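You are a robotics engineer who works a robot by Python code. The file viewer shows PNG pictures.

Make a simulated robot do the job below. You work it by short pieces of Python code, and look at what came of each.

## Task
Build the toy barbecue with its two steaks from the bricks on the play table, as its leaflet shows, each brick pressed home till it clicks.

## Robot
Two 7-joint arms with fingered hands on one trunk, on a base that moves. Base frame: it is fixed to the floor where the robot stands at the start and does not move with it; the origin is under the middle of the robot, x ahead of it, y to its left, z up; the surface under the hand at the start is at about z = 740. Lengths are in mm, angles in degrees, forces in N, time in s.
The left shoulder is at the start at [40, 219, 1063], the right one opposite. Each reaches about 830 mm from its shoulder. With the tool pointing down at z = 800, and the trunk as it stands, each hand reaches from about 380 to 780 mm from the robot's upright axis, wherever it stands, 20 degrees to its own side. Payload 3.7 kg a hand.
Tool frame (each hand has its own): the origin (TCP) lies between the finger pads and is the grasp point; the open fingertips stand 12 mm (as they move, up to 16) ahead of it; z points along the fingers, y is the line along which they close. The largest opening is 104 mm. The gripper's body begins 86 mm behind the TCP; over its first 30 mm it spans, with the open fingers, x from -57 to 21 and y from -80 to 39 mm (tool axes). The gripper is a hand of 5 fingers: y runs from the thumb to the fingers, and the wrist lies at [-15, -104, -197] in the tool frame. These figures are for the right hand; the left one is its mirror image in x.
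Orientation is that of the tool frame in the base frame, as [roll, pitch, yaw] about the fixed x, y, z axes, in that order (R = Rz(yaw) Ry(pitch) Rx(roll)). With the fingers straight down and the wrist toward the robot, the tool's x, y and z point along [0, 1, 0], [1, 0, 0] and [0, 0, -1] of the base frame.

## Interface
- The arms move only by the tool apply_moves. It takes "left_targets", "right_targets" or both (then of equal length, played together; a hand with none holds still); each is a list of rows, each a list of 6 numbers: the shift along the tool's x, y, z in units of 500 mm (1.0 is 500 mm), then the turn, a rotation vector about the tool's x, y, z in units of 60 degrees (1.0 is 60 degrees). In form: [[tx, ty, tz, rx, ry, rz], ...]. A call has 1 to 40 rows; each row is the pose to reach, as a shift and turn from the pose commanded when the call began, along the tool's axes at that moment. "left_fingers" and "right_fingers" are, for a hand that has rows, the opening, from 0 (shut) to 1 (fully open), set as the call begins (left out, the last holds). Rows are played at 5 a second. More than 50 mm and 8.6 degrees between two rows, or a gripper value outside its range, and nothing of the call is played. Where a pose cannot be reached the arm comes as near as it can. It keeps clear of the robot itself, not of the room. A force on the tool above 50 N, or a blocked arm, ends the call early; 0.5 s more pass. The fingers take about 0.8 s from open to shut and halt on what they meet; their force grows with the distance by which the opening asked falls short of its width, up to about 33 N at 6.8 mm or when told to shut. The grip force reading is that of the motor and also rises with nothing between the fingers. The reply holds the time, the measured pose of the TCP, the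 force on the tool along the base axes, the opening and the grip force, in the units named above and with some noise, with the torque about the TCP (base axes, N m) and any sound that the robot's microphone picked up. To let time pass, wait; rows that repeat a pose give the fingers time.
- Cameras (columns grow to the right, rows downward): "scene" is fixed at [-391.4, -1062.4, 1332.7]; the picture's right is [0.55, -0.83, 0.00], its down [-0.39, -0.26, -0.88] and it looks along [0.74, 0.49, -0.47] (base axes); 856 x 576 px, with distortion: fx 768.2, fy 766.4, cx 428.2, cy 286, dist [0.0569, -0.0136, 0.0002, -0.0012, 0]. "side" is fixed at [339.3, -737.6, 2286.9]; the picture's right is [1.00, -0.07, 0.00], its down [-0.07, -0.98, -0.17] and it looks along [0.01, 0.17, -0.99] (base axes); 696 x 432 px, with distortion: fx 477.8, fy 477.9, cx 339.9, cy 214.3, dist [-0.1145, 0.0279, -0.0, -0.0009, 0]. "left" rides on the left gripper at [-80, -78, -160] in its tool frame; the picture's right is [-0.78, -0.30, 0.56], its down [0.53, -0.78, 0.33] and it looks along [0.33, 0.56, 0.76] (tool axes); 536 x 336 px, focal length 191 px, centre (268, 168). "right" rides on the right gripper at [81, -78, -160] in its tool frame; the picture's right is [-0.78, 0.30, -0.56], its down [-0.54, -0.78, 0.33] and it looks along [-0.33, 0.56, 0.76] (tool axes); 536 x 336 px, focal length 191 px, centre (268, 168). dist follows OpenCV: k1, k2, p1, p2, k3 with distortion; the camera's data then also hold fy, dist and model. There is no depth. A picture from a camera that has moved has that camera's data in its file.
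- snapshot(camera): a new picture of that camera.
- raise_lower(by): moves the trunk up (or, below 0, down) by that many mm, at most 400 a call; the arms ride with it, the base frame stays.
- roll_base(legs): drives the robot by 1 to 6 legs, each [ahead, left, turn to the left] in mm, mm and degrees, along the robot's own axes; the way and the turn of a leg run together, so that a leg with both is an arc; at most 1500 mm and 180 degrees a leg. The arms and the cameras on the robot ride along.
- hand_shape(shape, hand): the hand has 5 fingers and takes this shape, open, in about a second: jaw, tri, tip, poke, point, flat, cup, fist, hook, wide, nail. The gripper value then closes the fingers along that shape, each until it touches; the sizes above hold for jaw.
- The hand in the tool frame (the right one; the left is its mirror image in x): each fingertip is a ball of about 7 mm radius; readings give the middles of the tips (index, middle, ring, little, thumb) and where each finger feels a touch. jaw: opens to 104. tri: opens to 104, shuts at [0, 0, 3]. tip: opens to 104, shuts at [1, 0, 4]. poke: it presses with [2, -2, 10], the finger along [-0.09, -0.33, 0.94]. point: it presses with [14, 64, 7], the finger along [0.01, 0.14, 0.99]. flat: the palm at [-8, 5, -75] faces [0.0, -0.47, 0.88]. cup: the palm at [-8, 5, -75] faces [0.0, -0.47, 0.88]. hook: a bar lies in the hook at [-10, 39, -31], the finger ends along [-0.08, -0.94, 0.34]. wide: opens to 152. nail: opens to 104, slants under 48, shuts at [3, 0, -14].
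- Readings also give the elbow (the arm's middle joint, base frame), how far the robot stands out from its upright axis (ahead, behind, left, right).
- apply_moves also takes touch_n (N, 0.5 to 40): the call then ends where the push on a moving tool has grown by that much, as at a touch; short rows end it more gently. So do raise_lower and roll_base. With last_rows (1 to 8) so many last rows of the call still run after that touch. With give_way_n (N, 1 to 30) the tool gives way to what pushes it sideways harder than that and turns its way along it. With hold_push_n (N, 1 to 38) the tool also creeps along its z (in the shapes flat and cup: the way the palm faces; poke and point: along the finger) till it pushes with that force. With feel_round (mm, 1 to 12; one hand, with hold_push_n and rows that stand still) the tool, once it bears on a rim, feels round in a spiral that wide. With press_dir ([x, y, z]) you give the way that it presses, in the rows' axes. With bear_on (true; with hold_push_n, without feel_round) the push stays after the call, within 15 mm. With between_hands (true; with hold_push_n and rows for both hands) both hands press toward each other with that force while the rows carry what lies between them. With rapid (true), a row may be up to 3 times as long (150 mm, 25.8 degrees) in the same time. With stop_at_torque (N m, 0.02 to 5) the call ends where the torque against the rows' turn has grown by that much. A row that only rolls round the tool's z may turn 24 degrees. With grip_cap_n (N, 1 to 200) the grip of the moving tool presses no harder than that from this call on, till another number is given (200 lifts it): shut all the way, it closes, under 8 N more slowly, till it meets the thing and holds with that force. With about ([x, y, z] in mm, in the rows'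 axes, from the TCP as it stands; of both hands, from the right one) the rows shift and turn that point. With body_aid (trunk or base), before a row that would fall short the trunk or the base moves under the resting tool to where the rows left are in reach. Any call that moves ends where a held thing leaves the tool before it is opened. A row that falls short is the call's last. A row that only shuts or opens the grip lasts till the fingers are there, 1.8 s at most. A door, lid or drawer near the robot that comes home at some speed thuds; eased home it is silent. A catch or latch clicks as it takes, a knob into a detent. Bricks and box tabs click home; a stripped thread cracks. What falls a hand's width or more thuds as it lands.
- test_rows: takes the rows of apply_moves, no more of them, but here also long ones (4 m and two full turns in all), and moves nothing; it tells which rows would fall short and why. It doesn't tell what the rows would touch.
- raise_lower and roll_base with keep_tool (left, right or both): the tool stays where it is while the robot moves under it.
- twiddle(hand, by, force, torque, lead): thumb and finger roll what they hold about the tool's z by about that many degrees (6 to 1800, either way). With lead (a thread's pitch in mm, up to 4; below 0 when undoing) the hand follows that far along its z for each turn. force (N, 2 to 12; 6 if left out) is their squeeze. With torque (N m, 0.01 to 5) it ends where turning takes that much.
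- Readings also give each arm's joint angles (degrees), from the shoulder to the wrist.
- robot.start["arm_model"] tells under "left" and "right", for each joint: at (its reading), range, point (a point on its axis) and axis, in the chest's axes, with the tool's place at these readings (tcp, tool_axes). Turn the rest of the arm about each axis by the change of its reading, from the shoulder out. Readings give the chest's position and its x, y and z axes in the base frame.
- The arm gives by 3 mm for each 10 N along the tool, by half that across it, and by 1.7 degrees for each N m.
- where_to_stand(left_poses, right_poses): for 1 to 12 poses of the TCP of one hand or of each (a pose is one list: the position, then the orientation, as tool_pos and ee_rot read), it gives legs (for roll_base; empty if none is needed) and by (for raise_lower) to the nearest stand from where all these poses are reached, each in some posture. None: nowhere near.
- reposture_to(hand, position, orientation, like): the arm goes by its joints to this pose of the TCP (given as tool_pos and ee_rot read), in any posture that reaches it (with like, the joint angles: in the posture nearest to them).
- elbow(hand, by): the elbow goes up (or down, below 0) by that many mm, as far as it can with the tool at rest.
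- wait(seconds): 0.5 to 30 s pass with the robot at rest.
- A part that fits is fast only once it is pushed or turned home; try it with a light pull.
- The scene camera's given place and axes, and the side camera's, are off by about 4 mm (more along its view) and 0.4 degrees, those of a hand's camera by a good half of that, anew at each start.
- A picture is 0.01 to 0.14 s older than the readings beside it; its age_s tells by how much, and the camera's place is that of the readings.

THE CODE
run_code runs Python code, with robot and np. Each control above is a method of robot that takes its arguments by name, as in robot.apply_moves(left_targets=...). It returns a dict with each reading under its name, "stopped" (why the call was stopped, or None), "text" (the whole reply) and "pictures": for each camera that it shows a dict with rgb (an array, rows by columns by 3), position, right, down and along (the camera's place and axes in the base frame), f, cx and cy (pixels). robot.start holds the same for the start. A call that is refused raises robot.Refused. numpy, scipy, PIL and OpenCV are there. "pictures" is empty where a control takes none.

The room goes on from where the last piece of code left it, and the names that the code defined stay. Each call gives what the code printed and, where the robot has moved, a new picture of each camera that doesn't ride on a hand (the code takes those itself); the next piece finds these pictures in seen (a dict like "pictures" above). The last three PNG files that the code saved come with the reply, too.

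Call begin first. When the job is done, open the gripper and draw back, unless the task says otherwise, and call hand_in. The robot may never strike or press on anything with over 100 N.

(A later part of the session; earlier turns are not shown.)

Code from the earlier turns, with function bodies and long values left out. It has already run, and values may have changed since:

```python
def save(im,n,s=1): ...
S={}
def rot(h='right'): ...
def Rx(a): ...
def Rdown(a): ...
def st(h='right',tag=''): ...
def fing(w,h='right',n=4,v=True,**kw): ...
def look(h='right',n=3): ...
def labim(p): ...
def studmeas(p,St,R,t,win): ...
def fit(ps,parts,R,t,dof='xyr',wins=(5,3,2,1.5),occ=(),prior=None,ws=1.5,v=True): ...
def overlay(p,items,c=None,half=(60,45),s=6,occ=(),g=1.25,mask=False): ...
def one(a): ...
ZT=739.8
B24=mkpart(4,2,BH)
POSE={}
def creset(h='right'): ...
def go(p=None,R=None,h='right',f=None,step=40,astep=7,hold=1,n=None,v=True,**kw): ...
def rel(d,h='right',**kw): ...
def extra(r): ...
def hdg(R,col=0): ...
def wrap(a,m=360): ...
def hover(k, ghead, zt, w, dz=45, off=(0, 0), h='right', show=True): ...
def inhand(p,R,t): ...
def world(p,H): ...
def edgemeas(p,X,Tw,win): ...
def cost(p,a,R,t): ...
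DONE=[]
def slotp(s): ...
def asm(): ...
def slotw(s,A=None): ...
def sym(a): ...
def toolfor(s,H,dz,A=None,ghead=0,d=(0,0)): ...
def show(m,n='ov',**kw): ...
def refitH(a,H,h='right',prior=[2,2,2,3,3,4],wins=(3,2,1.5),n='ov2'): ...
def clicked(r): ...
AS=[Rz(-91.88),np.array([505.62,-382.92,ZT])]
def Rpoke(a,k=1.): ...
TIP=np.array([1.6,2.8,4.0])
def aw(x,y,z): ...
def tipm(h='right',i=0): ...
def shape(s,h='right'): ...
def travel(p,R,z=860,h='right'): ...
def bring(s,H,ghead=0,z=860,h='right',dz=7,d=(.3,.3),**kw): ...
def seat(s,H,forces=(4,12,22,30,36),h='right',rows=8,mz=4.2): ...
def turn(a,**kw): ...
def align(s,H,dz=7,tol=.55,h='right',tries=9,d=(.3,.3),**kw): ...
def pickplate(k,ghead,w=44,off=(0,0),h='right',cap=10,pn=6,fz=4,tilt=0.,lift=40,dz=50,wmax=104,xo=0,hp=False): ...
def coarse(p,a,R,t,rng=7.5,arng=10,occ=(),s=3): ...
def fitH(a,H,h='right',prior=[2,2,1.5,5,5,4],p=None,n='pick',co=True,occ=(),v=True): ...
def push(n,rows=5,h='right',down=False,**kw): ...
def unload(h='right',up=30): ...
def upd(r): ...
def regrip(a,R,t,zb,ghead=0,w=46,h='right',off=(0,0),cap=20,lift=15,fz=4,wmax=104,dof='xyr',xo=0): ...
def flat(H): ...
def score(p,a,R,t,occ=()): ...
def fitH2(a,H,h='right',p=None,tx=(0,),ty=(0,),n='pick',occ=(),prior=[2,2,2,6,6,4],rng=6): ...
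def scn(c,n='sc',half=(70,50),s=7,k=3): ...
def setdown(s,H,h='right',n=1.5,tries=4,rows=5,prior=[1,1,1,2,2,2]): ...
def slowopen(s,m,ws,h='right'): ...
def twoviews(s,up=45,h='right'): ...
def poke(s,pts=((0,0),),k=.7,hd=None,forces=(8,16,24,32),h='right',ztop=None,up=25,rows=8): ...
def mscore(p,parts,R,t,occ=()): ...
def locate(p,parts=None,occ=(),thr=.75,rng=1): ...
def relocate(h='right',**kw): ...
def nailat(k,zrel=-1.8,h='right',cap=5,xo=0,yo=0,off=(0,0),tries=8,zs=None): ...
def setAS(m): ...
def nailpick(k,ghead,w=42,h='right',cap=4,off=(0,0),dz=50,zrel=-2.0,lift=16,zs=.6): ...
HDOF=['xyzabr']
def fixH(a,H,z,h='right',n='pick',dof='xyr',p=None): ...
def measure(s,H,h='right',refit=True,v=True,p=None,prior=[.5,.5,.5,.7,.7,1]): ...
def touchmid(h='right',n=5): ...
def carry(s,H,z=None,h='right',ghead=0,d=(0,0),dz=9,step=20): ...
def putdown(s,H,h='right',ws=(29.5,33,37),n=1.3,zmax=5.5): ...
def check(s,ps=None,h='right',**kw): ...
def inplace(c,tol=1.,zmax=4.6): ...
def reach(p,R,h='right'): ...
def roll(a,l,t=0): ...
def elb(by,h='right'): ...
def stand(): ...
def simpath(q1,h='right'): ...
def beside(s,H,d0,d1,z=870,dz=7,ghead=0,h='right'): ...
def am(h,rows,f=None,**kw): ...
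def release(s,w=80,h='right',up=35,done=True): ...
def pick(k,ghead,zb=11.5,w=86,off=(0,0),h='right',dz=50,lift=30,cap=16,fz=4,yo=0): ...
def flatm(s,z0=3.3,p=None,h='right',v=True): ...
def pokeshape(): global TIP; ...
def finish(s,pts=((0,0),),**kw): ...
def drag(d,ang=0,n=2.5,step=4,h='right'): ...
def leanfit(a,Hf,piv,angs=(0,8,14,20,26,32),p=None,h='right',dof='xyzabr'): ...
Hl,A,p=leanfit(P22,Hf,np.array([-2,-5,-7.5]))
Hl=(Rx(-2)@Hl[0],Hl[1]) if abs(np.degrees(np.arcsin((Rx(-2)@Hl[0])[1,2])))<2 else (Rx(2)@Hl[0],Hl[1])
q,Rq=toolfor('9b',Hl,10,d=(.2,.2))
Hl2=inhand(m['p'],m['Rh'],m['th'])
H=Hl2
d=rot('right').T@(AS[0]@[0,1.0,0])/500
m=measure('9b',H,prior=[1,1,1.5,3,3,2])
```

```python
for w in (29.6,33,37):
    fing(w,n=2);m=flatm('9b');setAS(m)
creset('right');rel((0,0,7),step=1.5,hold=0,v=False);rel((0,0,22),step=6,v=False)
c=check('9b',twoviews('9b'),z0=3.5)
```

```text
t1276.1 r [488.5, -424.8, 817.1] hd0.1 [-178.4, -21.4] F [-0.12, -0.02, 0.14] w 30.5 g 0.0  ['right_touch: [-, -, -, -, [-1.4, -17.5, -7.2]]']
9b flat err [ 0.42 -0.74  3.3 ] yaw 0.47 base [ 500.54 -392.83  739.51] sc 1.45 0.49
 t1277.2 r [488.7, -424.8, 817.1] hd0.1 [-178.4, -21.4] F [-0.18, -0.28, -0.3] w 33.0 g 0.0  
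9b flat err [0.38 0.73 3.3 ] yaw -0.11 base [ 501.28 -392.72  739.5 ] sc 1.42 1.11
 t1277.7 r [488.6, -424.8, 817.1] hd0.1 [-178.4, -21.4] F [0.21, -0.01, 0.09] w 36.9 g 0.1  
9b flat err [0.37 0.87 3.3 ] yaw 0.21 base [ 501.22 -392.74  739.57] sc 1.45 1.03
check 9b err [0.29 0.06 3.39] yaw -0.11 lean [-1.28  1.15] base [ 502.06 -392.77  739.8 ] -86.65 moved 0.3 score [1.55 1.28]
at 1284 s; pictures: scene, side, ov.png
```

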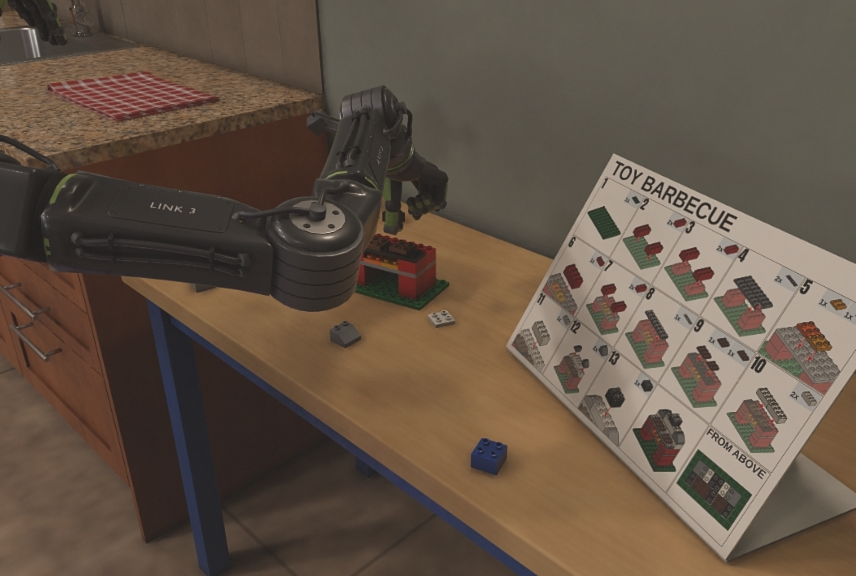

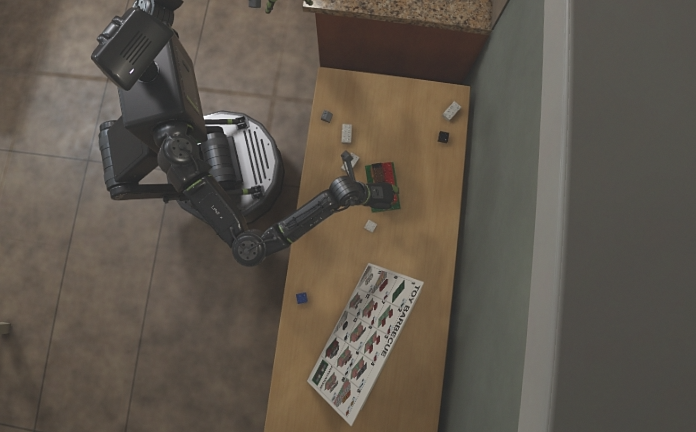

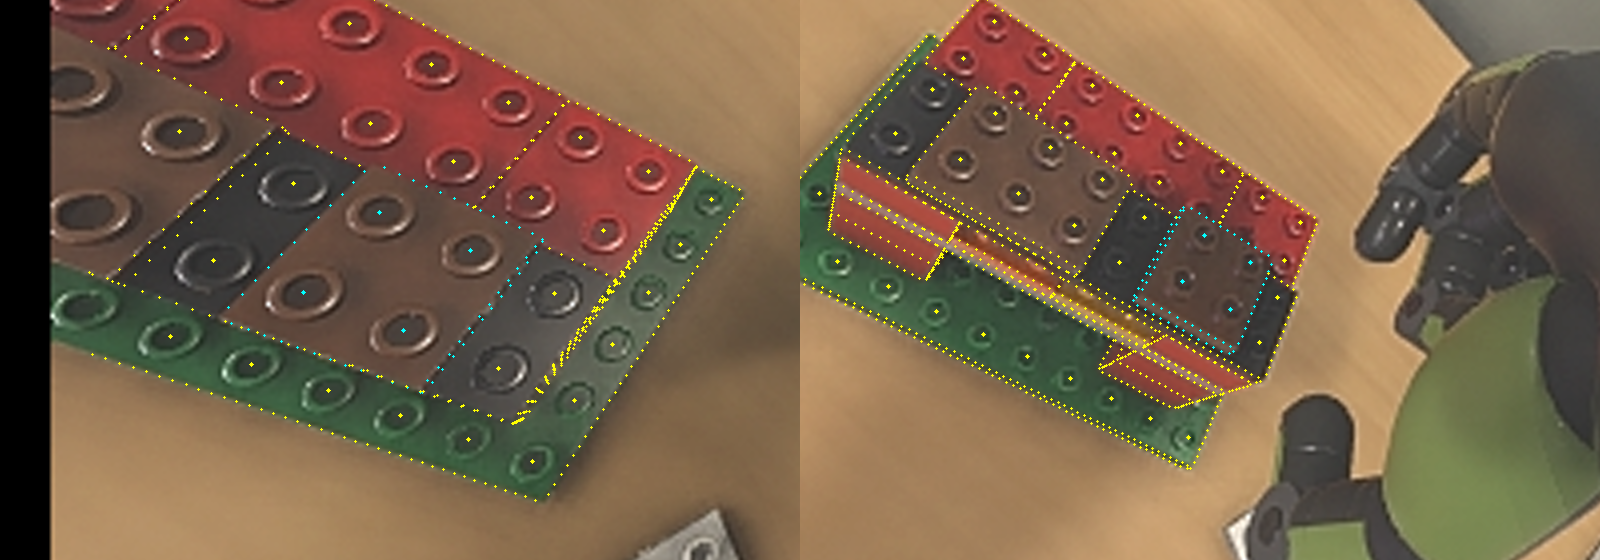

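```python
ok=finish('9b',pts=((0,0),(0,2)),forces=(7,13,20));print(ok,DONE)
```

```text
TIP [2.6 0.7 3.2]
push3 t1292.4 r [486.9, -430.2, 835.8] hd2.7 [160.6, -5.2] F [-0.16, 0.02, 0.09] w 0.0 g 0.0  ['right_touch: [[-2.1, 0.9, 7.1], -, -, -, -]']
push3 t1294.0 r [486.7, -428.9, 835.2] hd2.7 [160.5, -5.2] F [-0.36, 0.71, 2.55] w 0.0 g 0.1  ['right_touch: [[0.6, 2.3, 9.1], -, -, -, -]']
  tip [ 0.43 -0.79  2.83]
push7 t1296.1 r [486.8, -427.5, 834.1] hd2.6 [160.2, -5.2] F [0.92, 0.16, 5.42] w 0.0 g 0.1  ['right_touch: [[1.8, -3.5, 6.4], -, -, -, -]']
  tip [-2.11 -3.18  0.7 ]
   >> 1298.2 heard: click
push13 t1298.2 r [485.0, -429.3, 831.0] hd2.6 [159.7, -5.1] F [-1.35, -0.41, 10.89] w 0.0 g 0.1  ['right_touch: [[0.7, 3.8, 10.0], -, -, -, -]', 'heard: click']
  tip [ 0.87 -1.23 -0.71]
clicked True
check 9b err [ 0.32  0.1  -0.05] yaw -0.17 lean [-1.  -2.1] base [ 499.27 -393.03  739.8 ] -88.03 moved 0.5 score [1.61 1.3 ]
True ['2a', '2b', '3a', '3b', '4f', '4b', '5o', '5y', '6', '7a', '7b', '8', '9a', '9b']
at 1305 s; pictures: scene, side, ov.png
```

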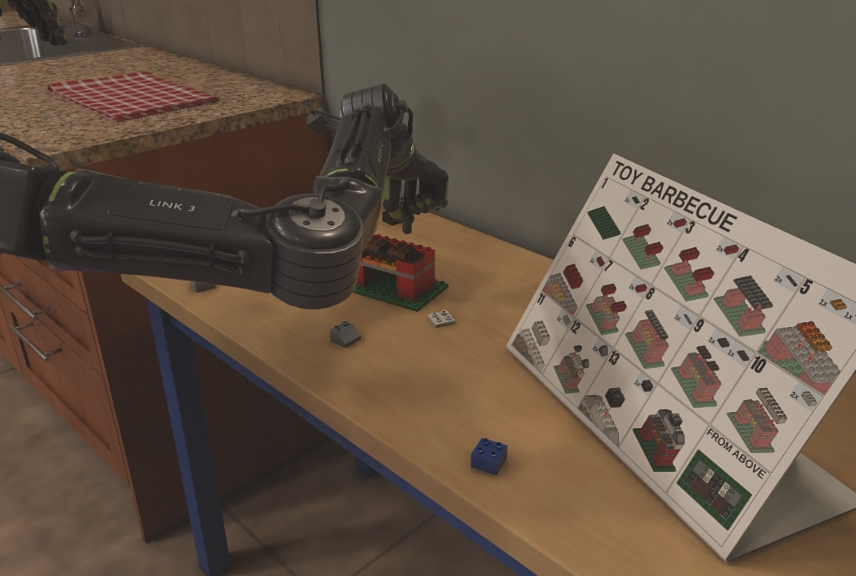

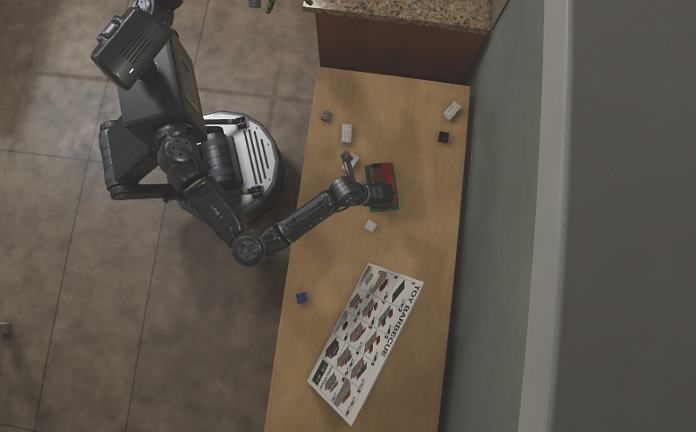

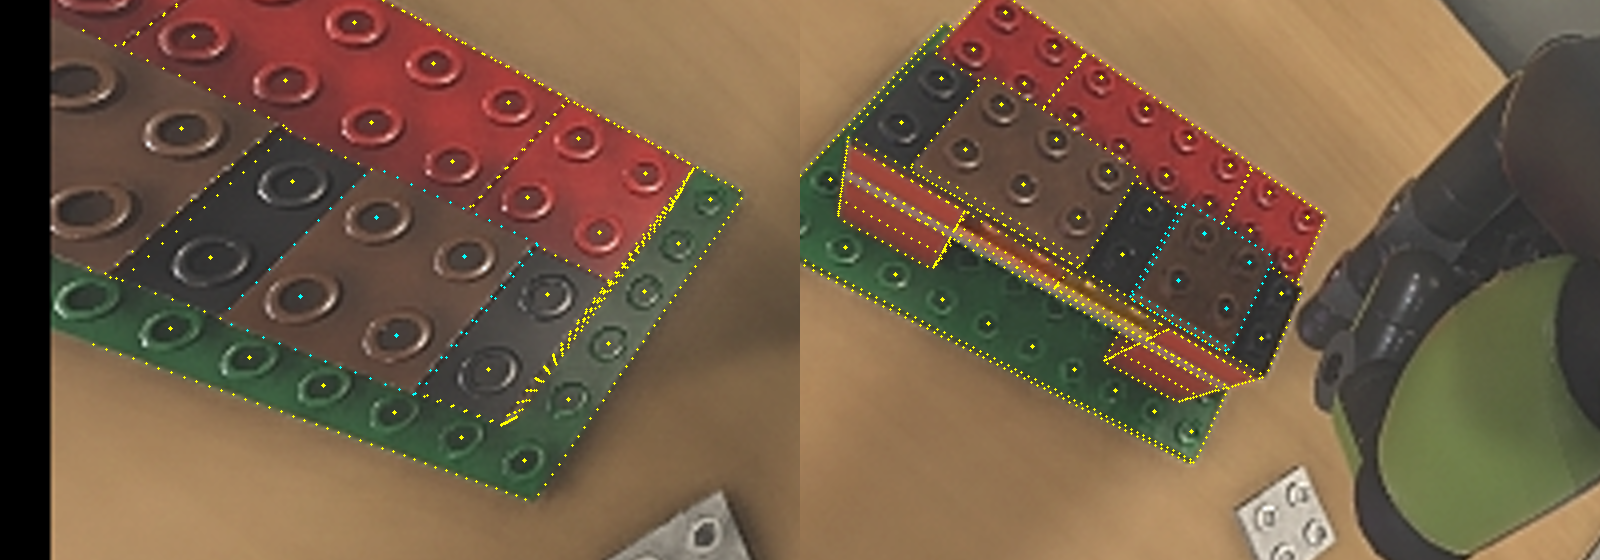

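```python
go([400,-230,860],Rdown(-7),v=False)
shape('jaw');shape('nail');fing(42)
H=nailpick('H',-7.6,w=42,cap=5,zrel=8.5)
tm=touchmid(n=3);print(tm,tm.mean(0),S['right_fingertips'])
H=fitH2(B24,H,ty=(-3,0,3),rng=2)
```

```text
t1311.6 r [402.2, -231.1, 858.4] hd-6.8 [179.7, -0.2] F [0.26, -0.16, -0.09] w 42.1 g 0.1  
fit [ 396.21 -203.1   739.8 ] ang [ 0.    0.   82.48] n 200 studs 12 med 0.16 p80 0.40
in hand [-0.56  0.19 10.24] tcp z 747.5
in hand [0.05 0.26 9.25] tcp z 746.5
in hand [0.02 0.3  9.42] tcp z 746.6
in hand [-0.05 -0.02  7.76] tcp z 745.6
in hand [-0.36  0.52  7.65] tcp z 744.8
in hand [ 0.22 -0.2   8.85] tcp z 746.1
 t1322.0 r [397.2, -204.3, 746.8] hd-7.3 [-179.9, -0.1] F [-0.22, 0.09, 0.98] w 25.0 g 4.8  ['right_touch: [[1.4, 15.9, -9.3], -, -, -, [0.5, -17.1, -9.3]]']
H [ 1.02 -0.32  9.04] lean [-0.01 -1.18] yaw -0.4 score 1.59
 t1324.4 r [397.1, -206.4, 762.5] hd-7.3 [-179.9, -0.1] F [0.3, -0.1, 0.1] w 24.7 g 4.9  ['right_touch: [[1.1, 14.4, -10.4], -, -, -, [1.2, -17.5, -9.3]]']
H [ 0.38 -0.18  9.5 ] lean [ 1.48 -1.79] yaw -1.1 score 1.62
 t1326.4 r [397.0, -206.3, 762.3] hd-7.3 [-179.9, -0.1] F [-0.12, -0.11, -0.12] w 24.7 g 4.3  ['right_touch: [[1.1, 14.6, -9.1], -, -, -, [1.9, -16.4, -10.2]]']
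H [ 0.37 -0.15  9.64] lean [ 1.38 -1.76] yaw -1.1 score 1.61
[[  0.97  14.93  -9.83]
 [  0.9  -17.13  -9.97]] [ 0.93 -1.1  -9.9 ] [[3.5, 18.3, -13.6], [-8.5, -2.4, -57.2], [-25.4, -5.7, -63.9], [-35.9, -6.7, -69.5], [1.7, -23.0, -13.8]]
H [ 0.37 -0.16  9.6 ] lean [ 1.4  -1.76] yaw -1.1 score 1.62
at 1328 s; pictures: scene, side, pick.png
```

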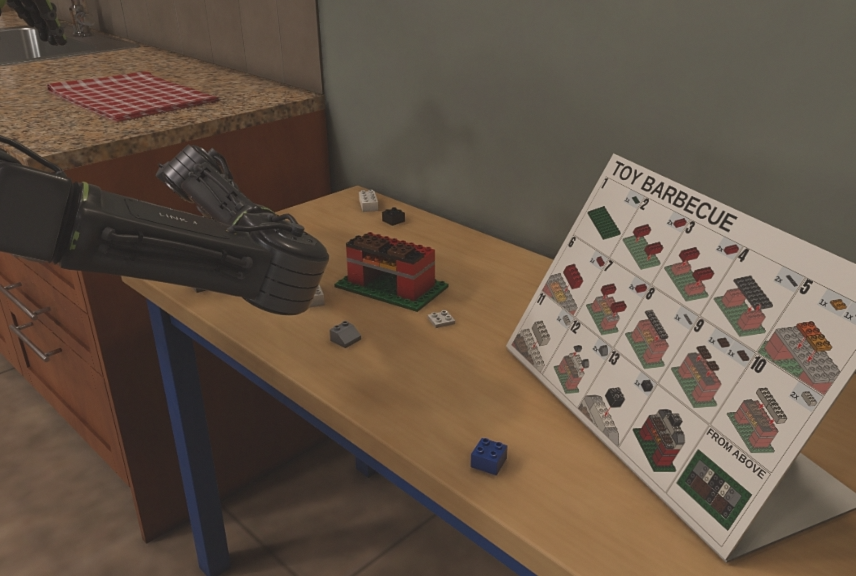

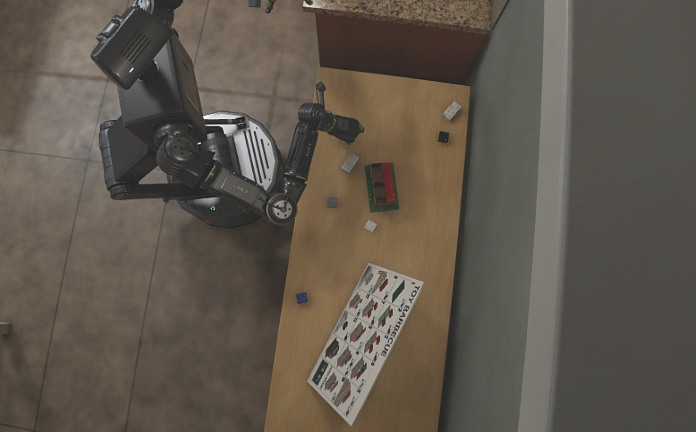

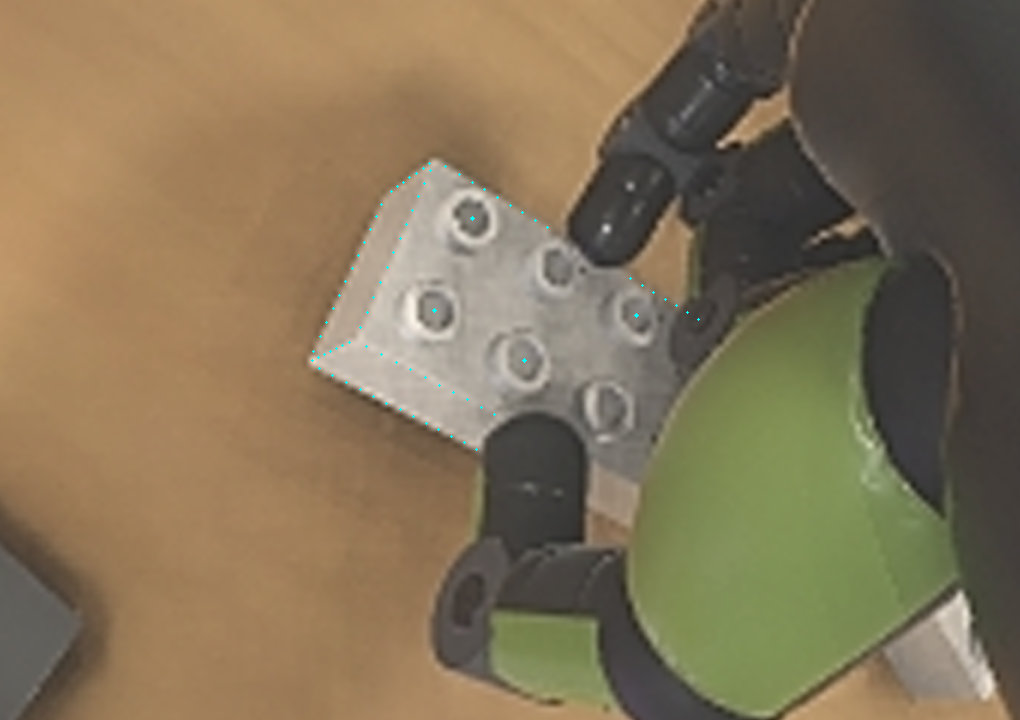

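```python
HDOF[0]='xyzabr'
m=beside('10a',H,(0,2.8),(.1,.6),z=862,dz=7.5)
st()
```

```text
10a err [ 0.63  3.3  34.45] yaw 0.92 lean [-1.61  1.27] base [ 497.38 -393.17  739.42] -88.10 sc 1.05 1.47
10a err [-0.29  1.67 28.25] yaw 0.99 lean [-1.32  1.04] base [ 498.54 -393.68  740.62] -88.06 sc 1.11 1.50
10a err [-0.57  2.17  9.33] yaw 1.37 lean [-0.87  1.18] base [ 497.85 -393.26  739.51] -88.02 sc 1.15 1.48
10a err [0.34 1.79 7.53] yaw 0.51 lean [-0.6  1.3] base [ 498.07 -393.84  740.46] -87.97 sc 1.13 1.48
10a err [0.19 1.81 7.58] yaw 0.53 lean [-0.68  1.24] base [ 498.12 -393.73  740.52] -87.96 sc 1.07 1.47
10a err [-0.09  1.61  8.24] yaw -1.78 lean [-1.71 -0.98] base [ 497.62 -393.41  740.38] -88.03 sc 1.09 1.53
10a err [-0.31  1.09  7.73] yaw -1.36 lean [-3.86 -3.1 ] base [ 498.34 -392.51  739.72] -88.07 sc 1.04 1.60
10a err [-0.35  1.21  7.52] yaw -0.95 lean [-3.56 -3.14] base [ 498.83 -393.02  740.23] -88.02 sc 1.07 1.53
10a err [0.7  1.69 7.99] yaw 0.82 lean [-4.2  -2.65] base [ 498.68 -393.01  740.46] -88.06 sc 1.03 1.38
10a err [0.16 0.75 8.28] yaw 0.43 lean [-3.51 -2.37] base [ 498.11 -393.36  740.48] -88.00 sc 1.05 1.43
 t1341.1 r [514.0, -360.6, 829.0] hd0.6 [-178.2, -1.6] F [0.75, -0.21, 0.07] w 26.0 g 5.2  ['right_touch: [[-0.5, 13.7, -9.4], -, -, -, [-0.2, -16.7, -7.9]]']
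at 1341 s; pictures: scene, side, ov.png
```

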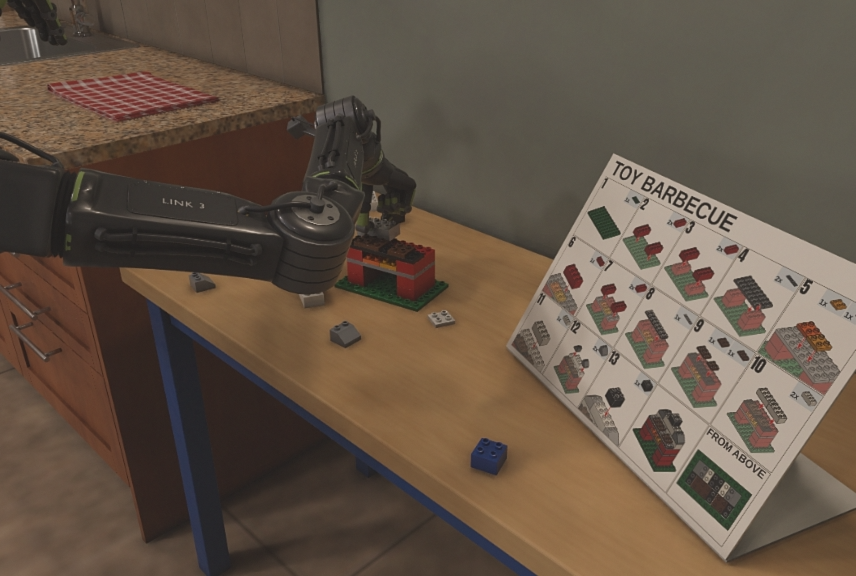

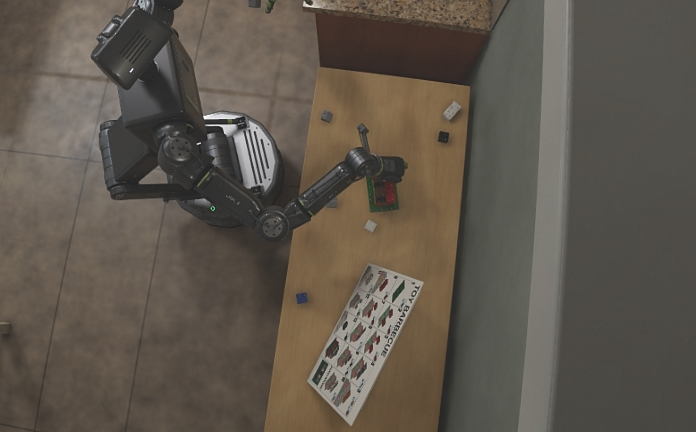

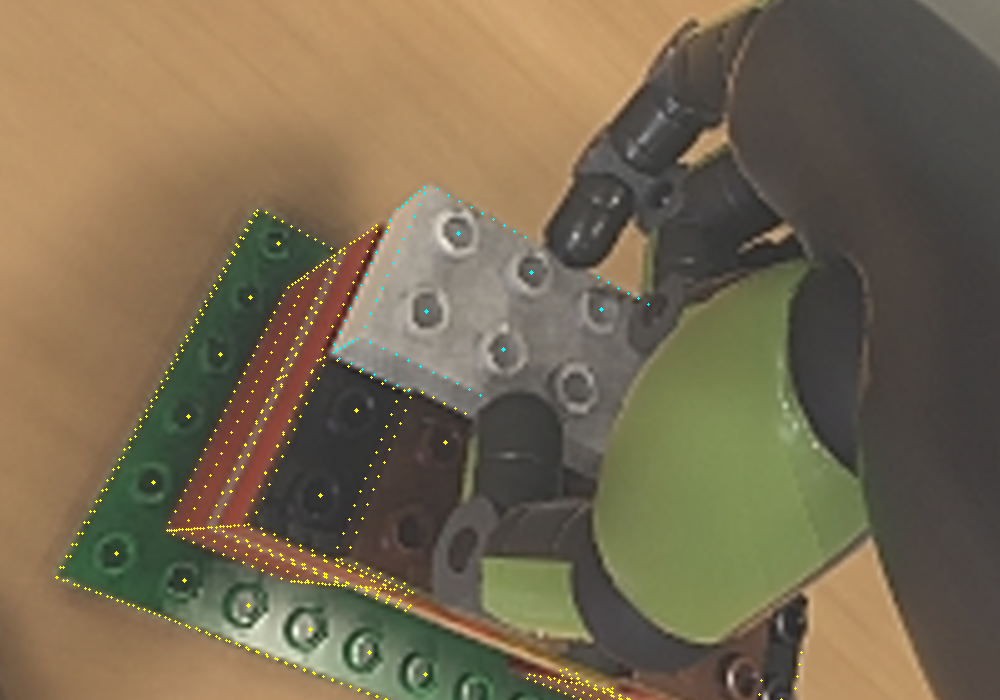

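```python
H=inhand(m['p'],m['Rh'],m['th']);print(H[1])
m=setdown('10a',H,n=1.3,tries=6,prior=[1,1,1,3,3,2]);setAS(m);show(m,half=(70,50),s=8)
```

```text
[-1.11  0.29  9.52]
push1.3 t1342.2 r [513.4, -359.5, 827.0] hd0.6 [-178.1, -1.6] F [0.62, -0.03, 0.01] w 26.0 g 5.2  ['right_touch: [[-0.8, 13.9, -8.1], -, -, -, [-1.0, -16.3, -8.5]]']
10a err [0.66 1.31 5.25] yaw 0.34 lean [-4.47 -2.18] base [ 497.73 -393.1   740.43] -87.78 sc 1.10 1.53
push1.3 t1343.4 r [513.7, -360.9, 822.6] hd0.6 [-178.2, -1.6] F [-0.03, 0.04, -0.17] w 26.0 g 5.0  ['right_touch: [[-1.0, 14.0, -8.8], -, -, -, [-0.7, -17.4, -8.7]]']
10a err [1.06 1.47 2.58] yaw 0.16 lean [-3.24 -2.52] base [ 497.17 -393.17  739.57] -87.66 sc 1.14 1.63
push1.3 t1344.6 r [514.0, -360.5, 821.7] hd0.6 [-178.2, -1.6] F [-0.17, -0.49, 0.58] w 26.1 g 4.5  ['right_touch: [[-1.7, 15.5, -9.5], -, -, -, [-1.0, -17.1, -8.6]]']
10a err [1.02 1.71 1.15] yaw 0.31 lean [-0.74 -2.66] base [ 498.29 -393.    739.78] -87.61 sc 1.16 1.54
push1.3 t1345.8 r [513.8, -360.5, 821.6] hd0.6 [-178.2, -1.6] F [0.81, 0.04, 0.96] w 25.9 g 5.3  ['right_touch: [[-0.6, 15.1, -8.6], -, -, -, [-0.5, -17.4, -8.5]]']
10a err [1.1  1.7  1.03] yaw 0.23 lean [-0.68 -2.73] base [ 498.22 -392.92  739.8 ] -87.56 sc 1.15 1.53
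at 1346 s; pictures: scene, side, ov.png
```

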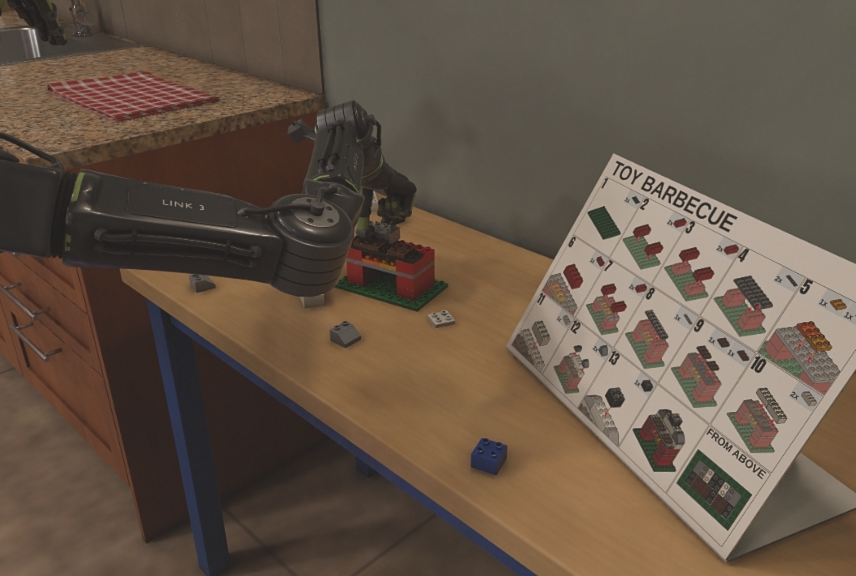

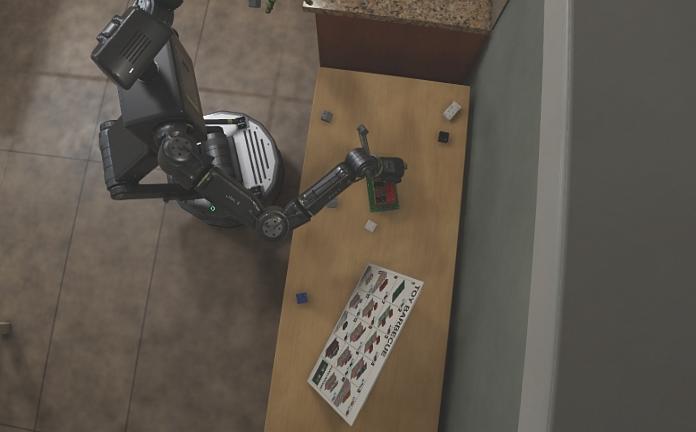

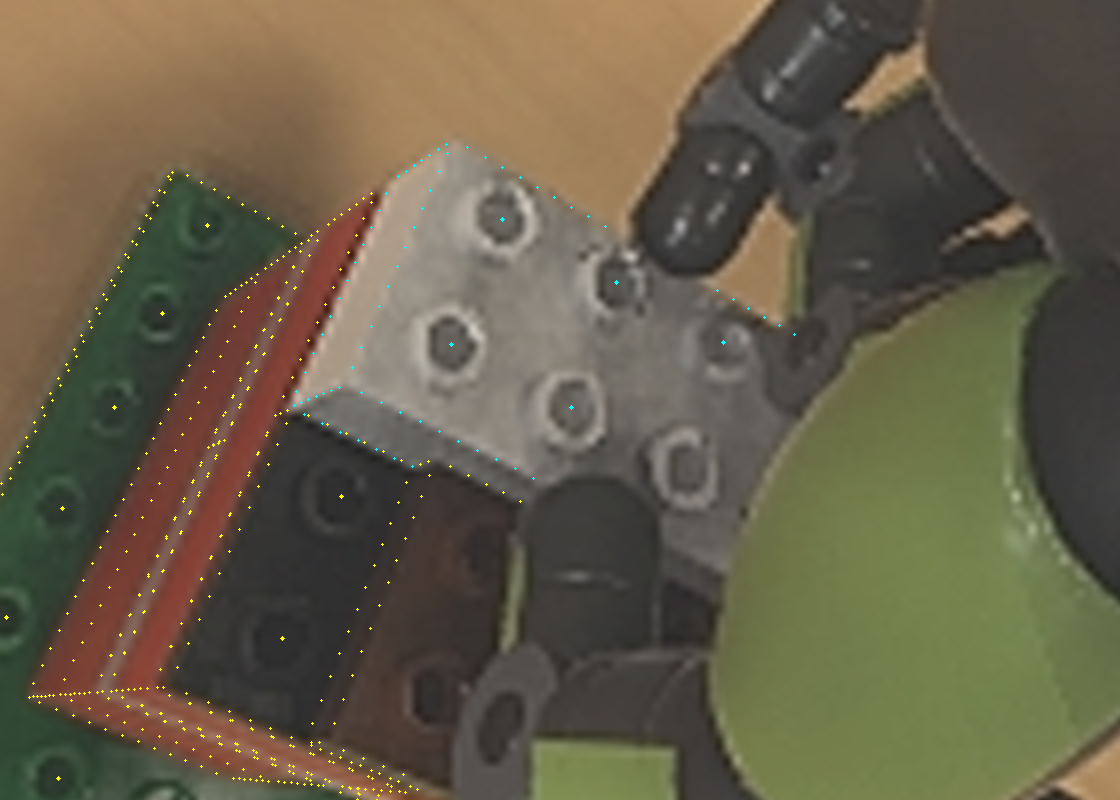

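```python
def letgo(s,ws=(29.6,33,37)):
    for w in ws:
        fing(w,n=2);m=flatm(s);setAS(m)
    creset('right');rel((0,0,7),step=1.5,hold=0,v=False);rel((0,0,22),step=6,v=False)
    return check(s,twoviews(s),z0=3.5)
c=letgo('10a')
```

```text
t1346.7 r [513.8, -360.4, 821.6] hd0.6 [-178.1, -1.6] F [0.16, -0.02, 0.52] w 29.3 g 0.0  
10a flat err [ 0.32 -0.22  3.3 ] yaw 0.13 base [ 498.76 -392.69  739.97] sc 1.12 1.14
 t1347.5 r [514.1, -360.0, 821.3] hd0.6 [-178.2, -1.6] F [0.22, -0.07, -0.05] w 32.1 g 0.1  
10a flat err [ 0.28 -0.2   3.3 ] yaw 0.17 base [ 498.73 -392.69  739.93] sc 1.08 0.98
 t1348.4 r [514.2, -359.9, 821.3] hd0.6 [-178.2, -1.6] F [-0.02, -0.29, 0.13] w 35.9 g 0.0  
10a flat err [ 0.29 -0.23  3.3 ] yaw 0.09 base [ 498.81 -392.71  740.03] sc 1.15 1.02
check 10a err [0.06 0.19 3.06] yaw 0.01 lean [-0.56 -1.65] base [ 498.03 -391.66  739.8 ] -87.69 moved 0.5 score [1.65 1.56]
at 1355 s; pictures: scene, side, ov.png
```

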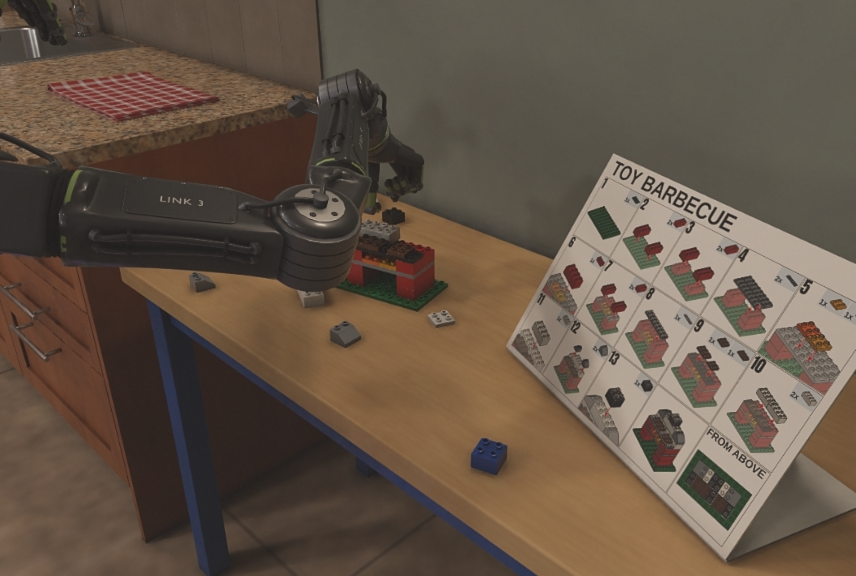

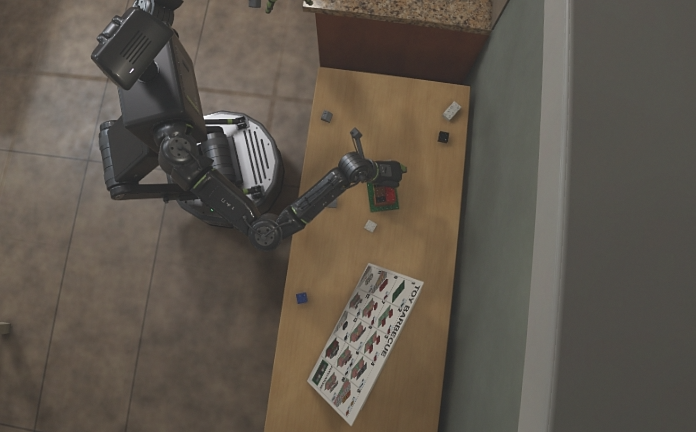

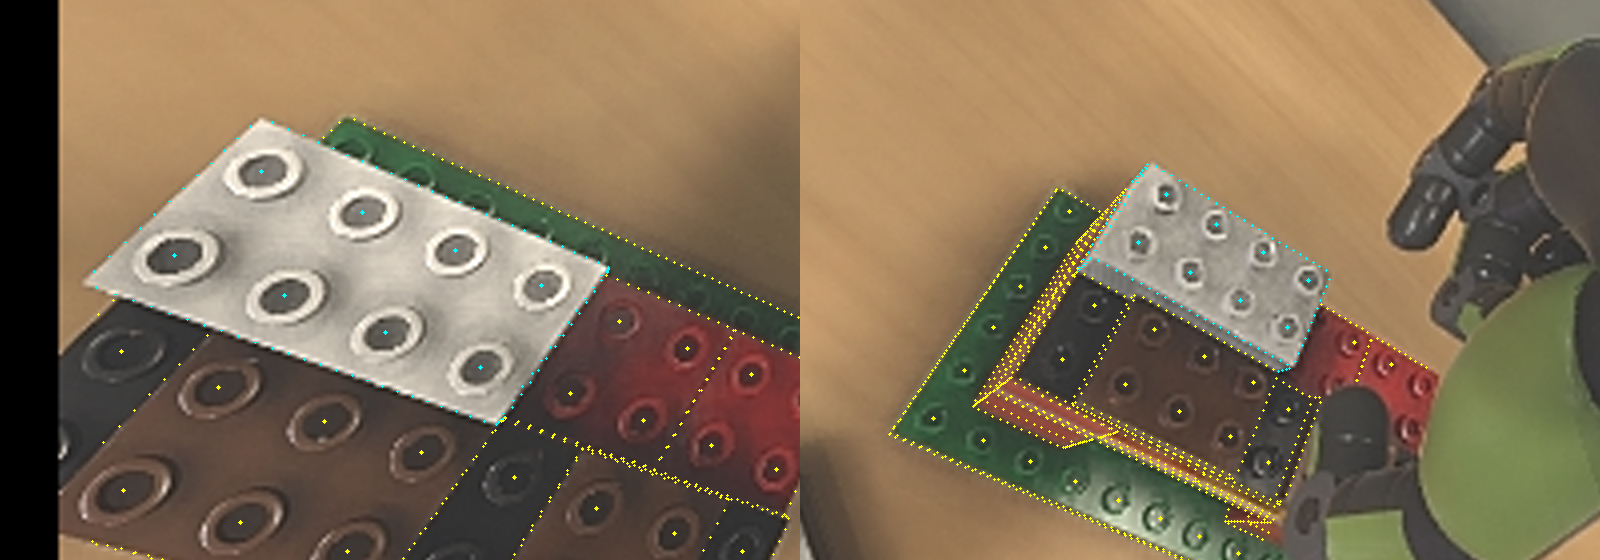

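```python
ok=finish('10a',pts=((0,0),(16,0),(-16,0)),forces=(8,16,24,30));print(ok,DONE)
```

```text
TIP [2.3 1.6 2.6]
push3 t1364.2 r [508.8, -363.5, 840.3] hd1.5 [160.6, -4.8] F [0.0, -0.02, 0.84] w 0.0 g 0.0  ['right_touch: [[0.6, -0.1, 7.0], -, -, -, -]']
push3 t1365.8 r [508.8, -363.2, 840.0] hd1.4 [160.7, -4.8] F [-0.22, 0.11, 2.97] w 0.0 g 0.0  ['right_touch: [[0.9, 1.9, 8.7], -, -, -, -]']
  tip [ 2.48 -2.52  1.31]
push8 t1367.6 r [509.6, -362.7, 841.0] hd1.3 [160.3, -4.9] F [-0.12, 0.17, 6.82] w 0.0 g 0.0  ['right_touch: [[2.6, 1.2, 9.3], -, -, -, -]']
  tip [ 2.01 -1.69  2.32]
push16 t1369.6 r [510.3, -361.6, 838.8] hd1.5 [159.8, -5.0] F [-0.19, -0.53, 13.59] w 0.0 g 0.0  ['right_touch: [[1.2, 1.7, 7.9], -, -, -, -]']
  tip [ 0.11  1.11 -0.75]
   >> 1371.7 heard: click
push24 t1371.7 r [511.4, -361.9, 836.6] hd1.2 [159.0, -5.1] F [1.11, -0.72, 21.61] w 0.0 g 0.1  ['right_touch: [[1.5, 1.9, 9.0], -, -, -, -]', 'heard: click']
  tip [ 1.4  -0.93 -3.02]
clicked True
check 10a err [-0.31 -0.04 -0.46] yaw 0.06 lean [0.47 0.19] base [ 497.2  -391.94  739.8 ] -87.82 moved 0.3 score [1.76 1.32]
True ['2a', '2b', '3a', '3b', '4f', '4b', '5o', '5y', '6', '7a', '7b', '8', '9a', '9b', '10a']
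at 1379 s; pictures: scene, side, ov.png
```

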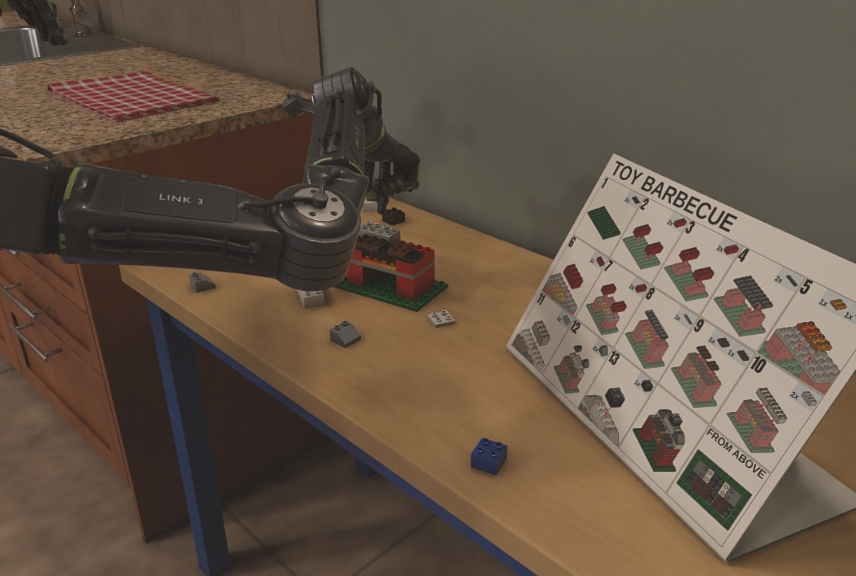

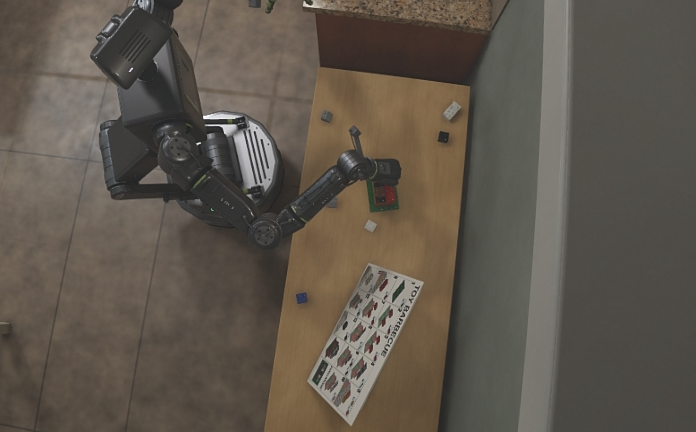

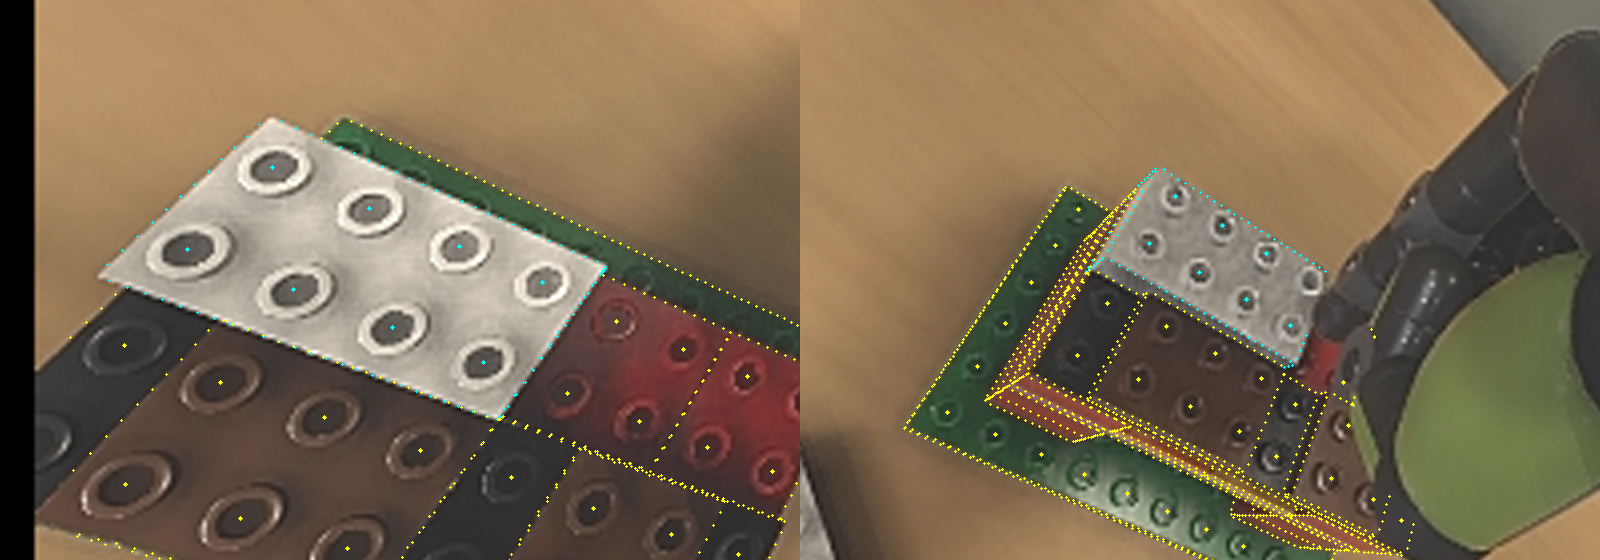

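```python
Rp=Rpoke(0,1)
go([400,-305,875],Rp,v=False,hold=0)
go(np.array([400,-305,815])-Rp@TIP,Rp,hold=2,step=15,v=False);p1=look()
POSE['I']=fit(p1,one(B24),*POSE['I'],'xyr',wins=(4,3,2,1.5));R_,t_=POSE['I']
r=go(np.r_[t_[:2],ZT+19.2+7+8]-Rp@TIP,Rp,step=8,hold=2,touch_n=2)
for i in range(4):
    r=push(2,6,down=True)
    if r['right_mean force'][2]>1: break
drag(-45*R_[:2,0],n=2)
unload(up=50)
p=look();R2,t2=coarse(p,B24,R_,t_-45*R_[:,0],rng=8,arng=14);POSE['I']=fit(p,one(B24),R2,t2,'xyr',wins=(3,2,1.5));print(score(p,B24,*POSE['I']))
save(overlay(p,[(one(B24),*POSE['I'])],half=(100,70),s=4),'ov');print(S['right_joint angles'])
```

```text
fit [ 401.28 -306.2   739.8 ] ang [ 0.    0.   52.14] n 107 studs 8 med 0.13 p80 0.21
 t1383.5 r [401.0, -308.3, 773.6] hd-1.0 [160.7, -5.0] F [0.1, -0.19, 0.07] w 0.0 g 0.2  
push2 t1384.8 r [400.8, -307.4, 772.0] hd-1.0 [160.5, -5.1] F [-0.1, 0.02, 0.83] w 0.0 g 0.1  ['right_touch: [[3.2, 4.1, 11.3], -, -, -, -]']
push2 t1386.2 r [400.7, -307.4, 772.0] hd-1.0 [160.5, -5.1] F [0.3, 0.78, 2.38] w 0.0 g 0.1  ['right_touch: [[3.2, 4.4, 10.5], -, -, -, -]']
 t1389.0 r [373.8, -343.2, 768.7] hd-1.0 [160.5, -5.1] F [1.4, 1.5, 3.3] w 0.0 g 0.1  ['right_touch: [[0.2, 0.2, 6.9], -, -, -, -]']
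fit [ 375.24 -340.82  739.8 ] ang [ 0.   0.  49.2] n 129 studs 8 med 0.14 p80 0.25
1.624178210501325
[36.2, 74.3, -53.4, 128.4, 16.4, -59.6, 80.1]
at 1391 s; pictures: scene, side, ov.png
```

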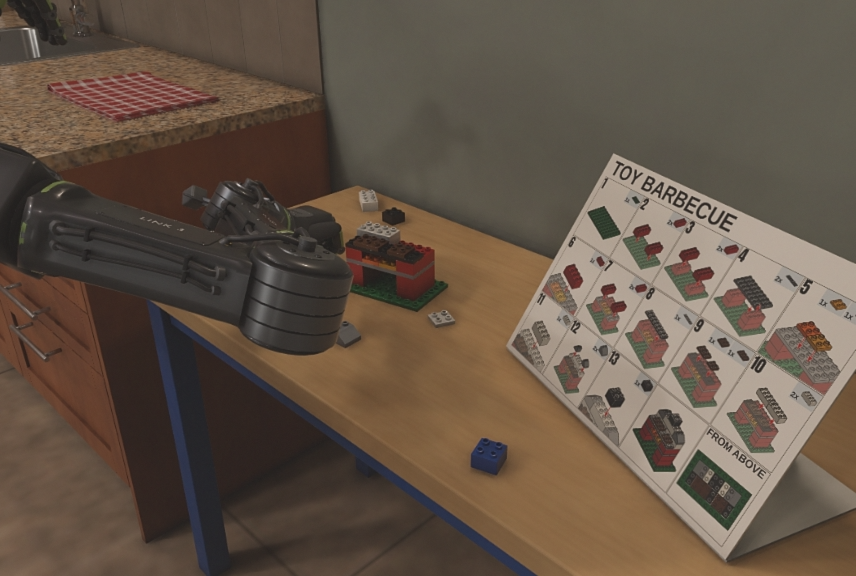

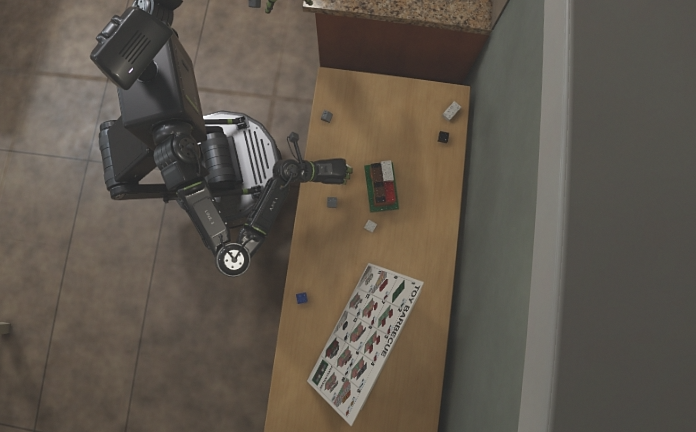

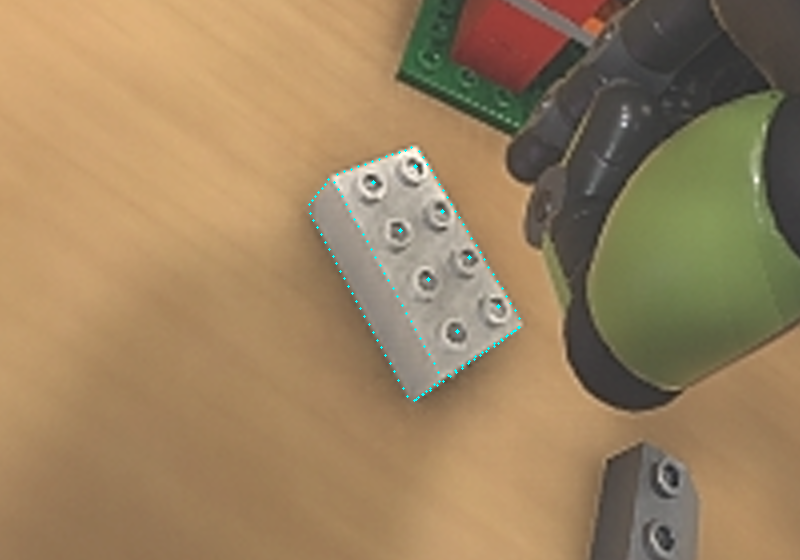

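```python
go([370,-338,835],Rdown(-41),v=False)
shape('jaw');shape('nail');fing(42)
H=nailpick('I',-41,w=42,cap=5,zrel=8.0)
tm=touchmid(n=2);print(tm.mean(0),S['right_joint angles'])
```

```text
t1397.5 r [370.1, -337.8, 834.5] hd-40.9 [179.9, -0.3] F [0.19, -0.02, -0.22] w 42.2 g 0.0  
fit [ 374.44 -340.23  739.8 ] ang [ 0.    0.   49.11] n 192 studs 13 med 0.21 p80 0.35
in hand [-1.15  1.66  9.64] tcp z 748.7
in hand [-0.56  0.99  8.42] tcp z 746.3
 t1404.7 r [374.6, -341.2, 746.7] hd-40.9 [-179.8, 0.0] F [-0.26, 0.03, 0.75] w 26.1 g 5.1  ['right_touch: [[1.0, 15.2, -10.0], -, -, -, [-0.2, -16.8, -10.4]]']
H [-0.27 -0.23  8.87] lean [-0.3  -1.52] yaw -1.9 score 1.52
 t1407.2 r [375.3, -341.9, 762.2] hd-40.9 [-179.8, -0.1] F [0.0, 0.1, 0.3] w 25.9 g 5.1  ['right_touch: [[0.7, 14.5, -10.6], -, -, -, [0.2, -16.8, -10.4]]']
H [-0.63 -0.2   8.89] lean [ 0.73 -1.53] yaw -1.8 score 1.42
 t1409.2 r [375.2, -341.9, 761.9] hd-40.9 [-179.8, 0.0] F [-0.01, -0.01, -0.22] w 25.9 g 4.9  ['right_touch: [[1.1, 14.7, -9.8], -, -, -, [0.4, -16.2, -10.7]]']
H [-0.61 -0.18  8.87] lean [ 0.71 -1.61] yaw -1.8 score 1.42
[ 0.3  -1.   -9.98] [47.0, 49.7, -56.4, 111.2, 27.8, -103.8, 95.8]
at 1410 s; pictures: scene, side, pick.png
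```

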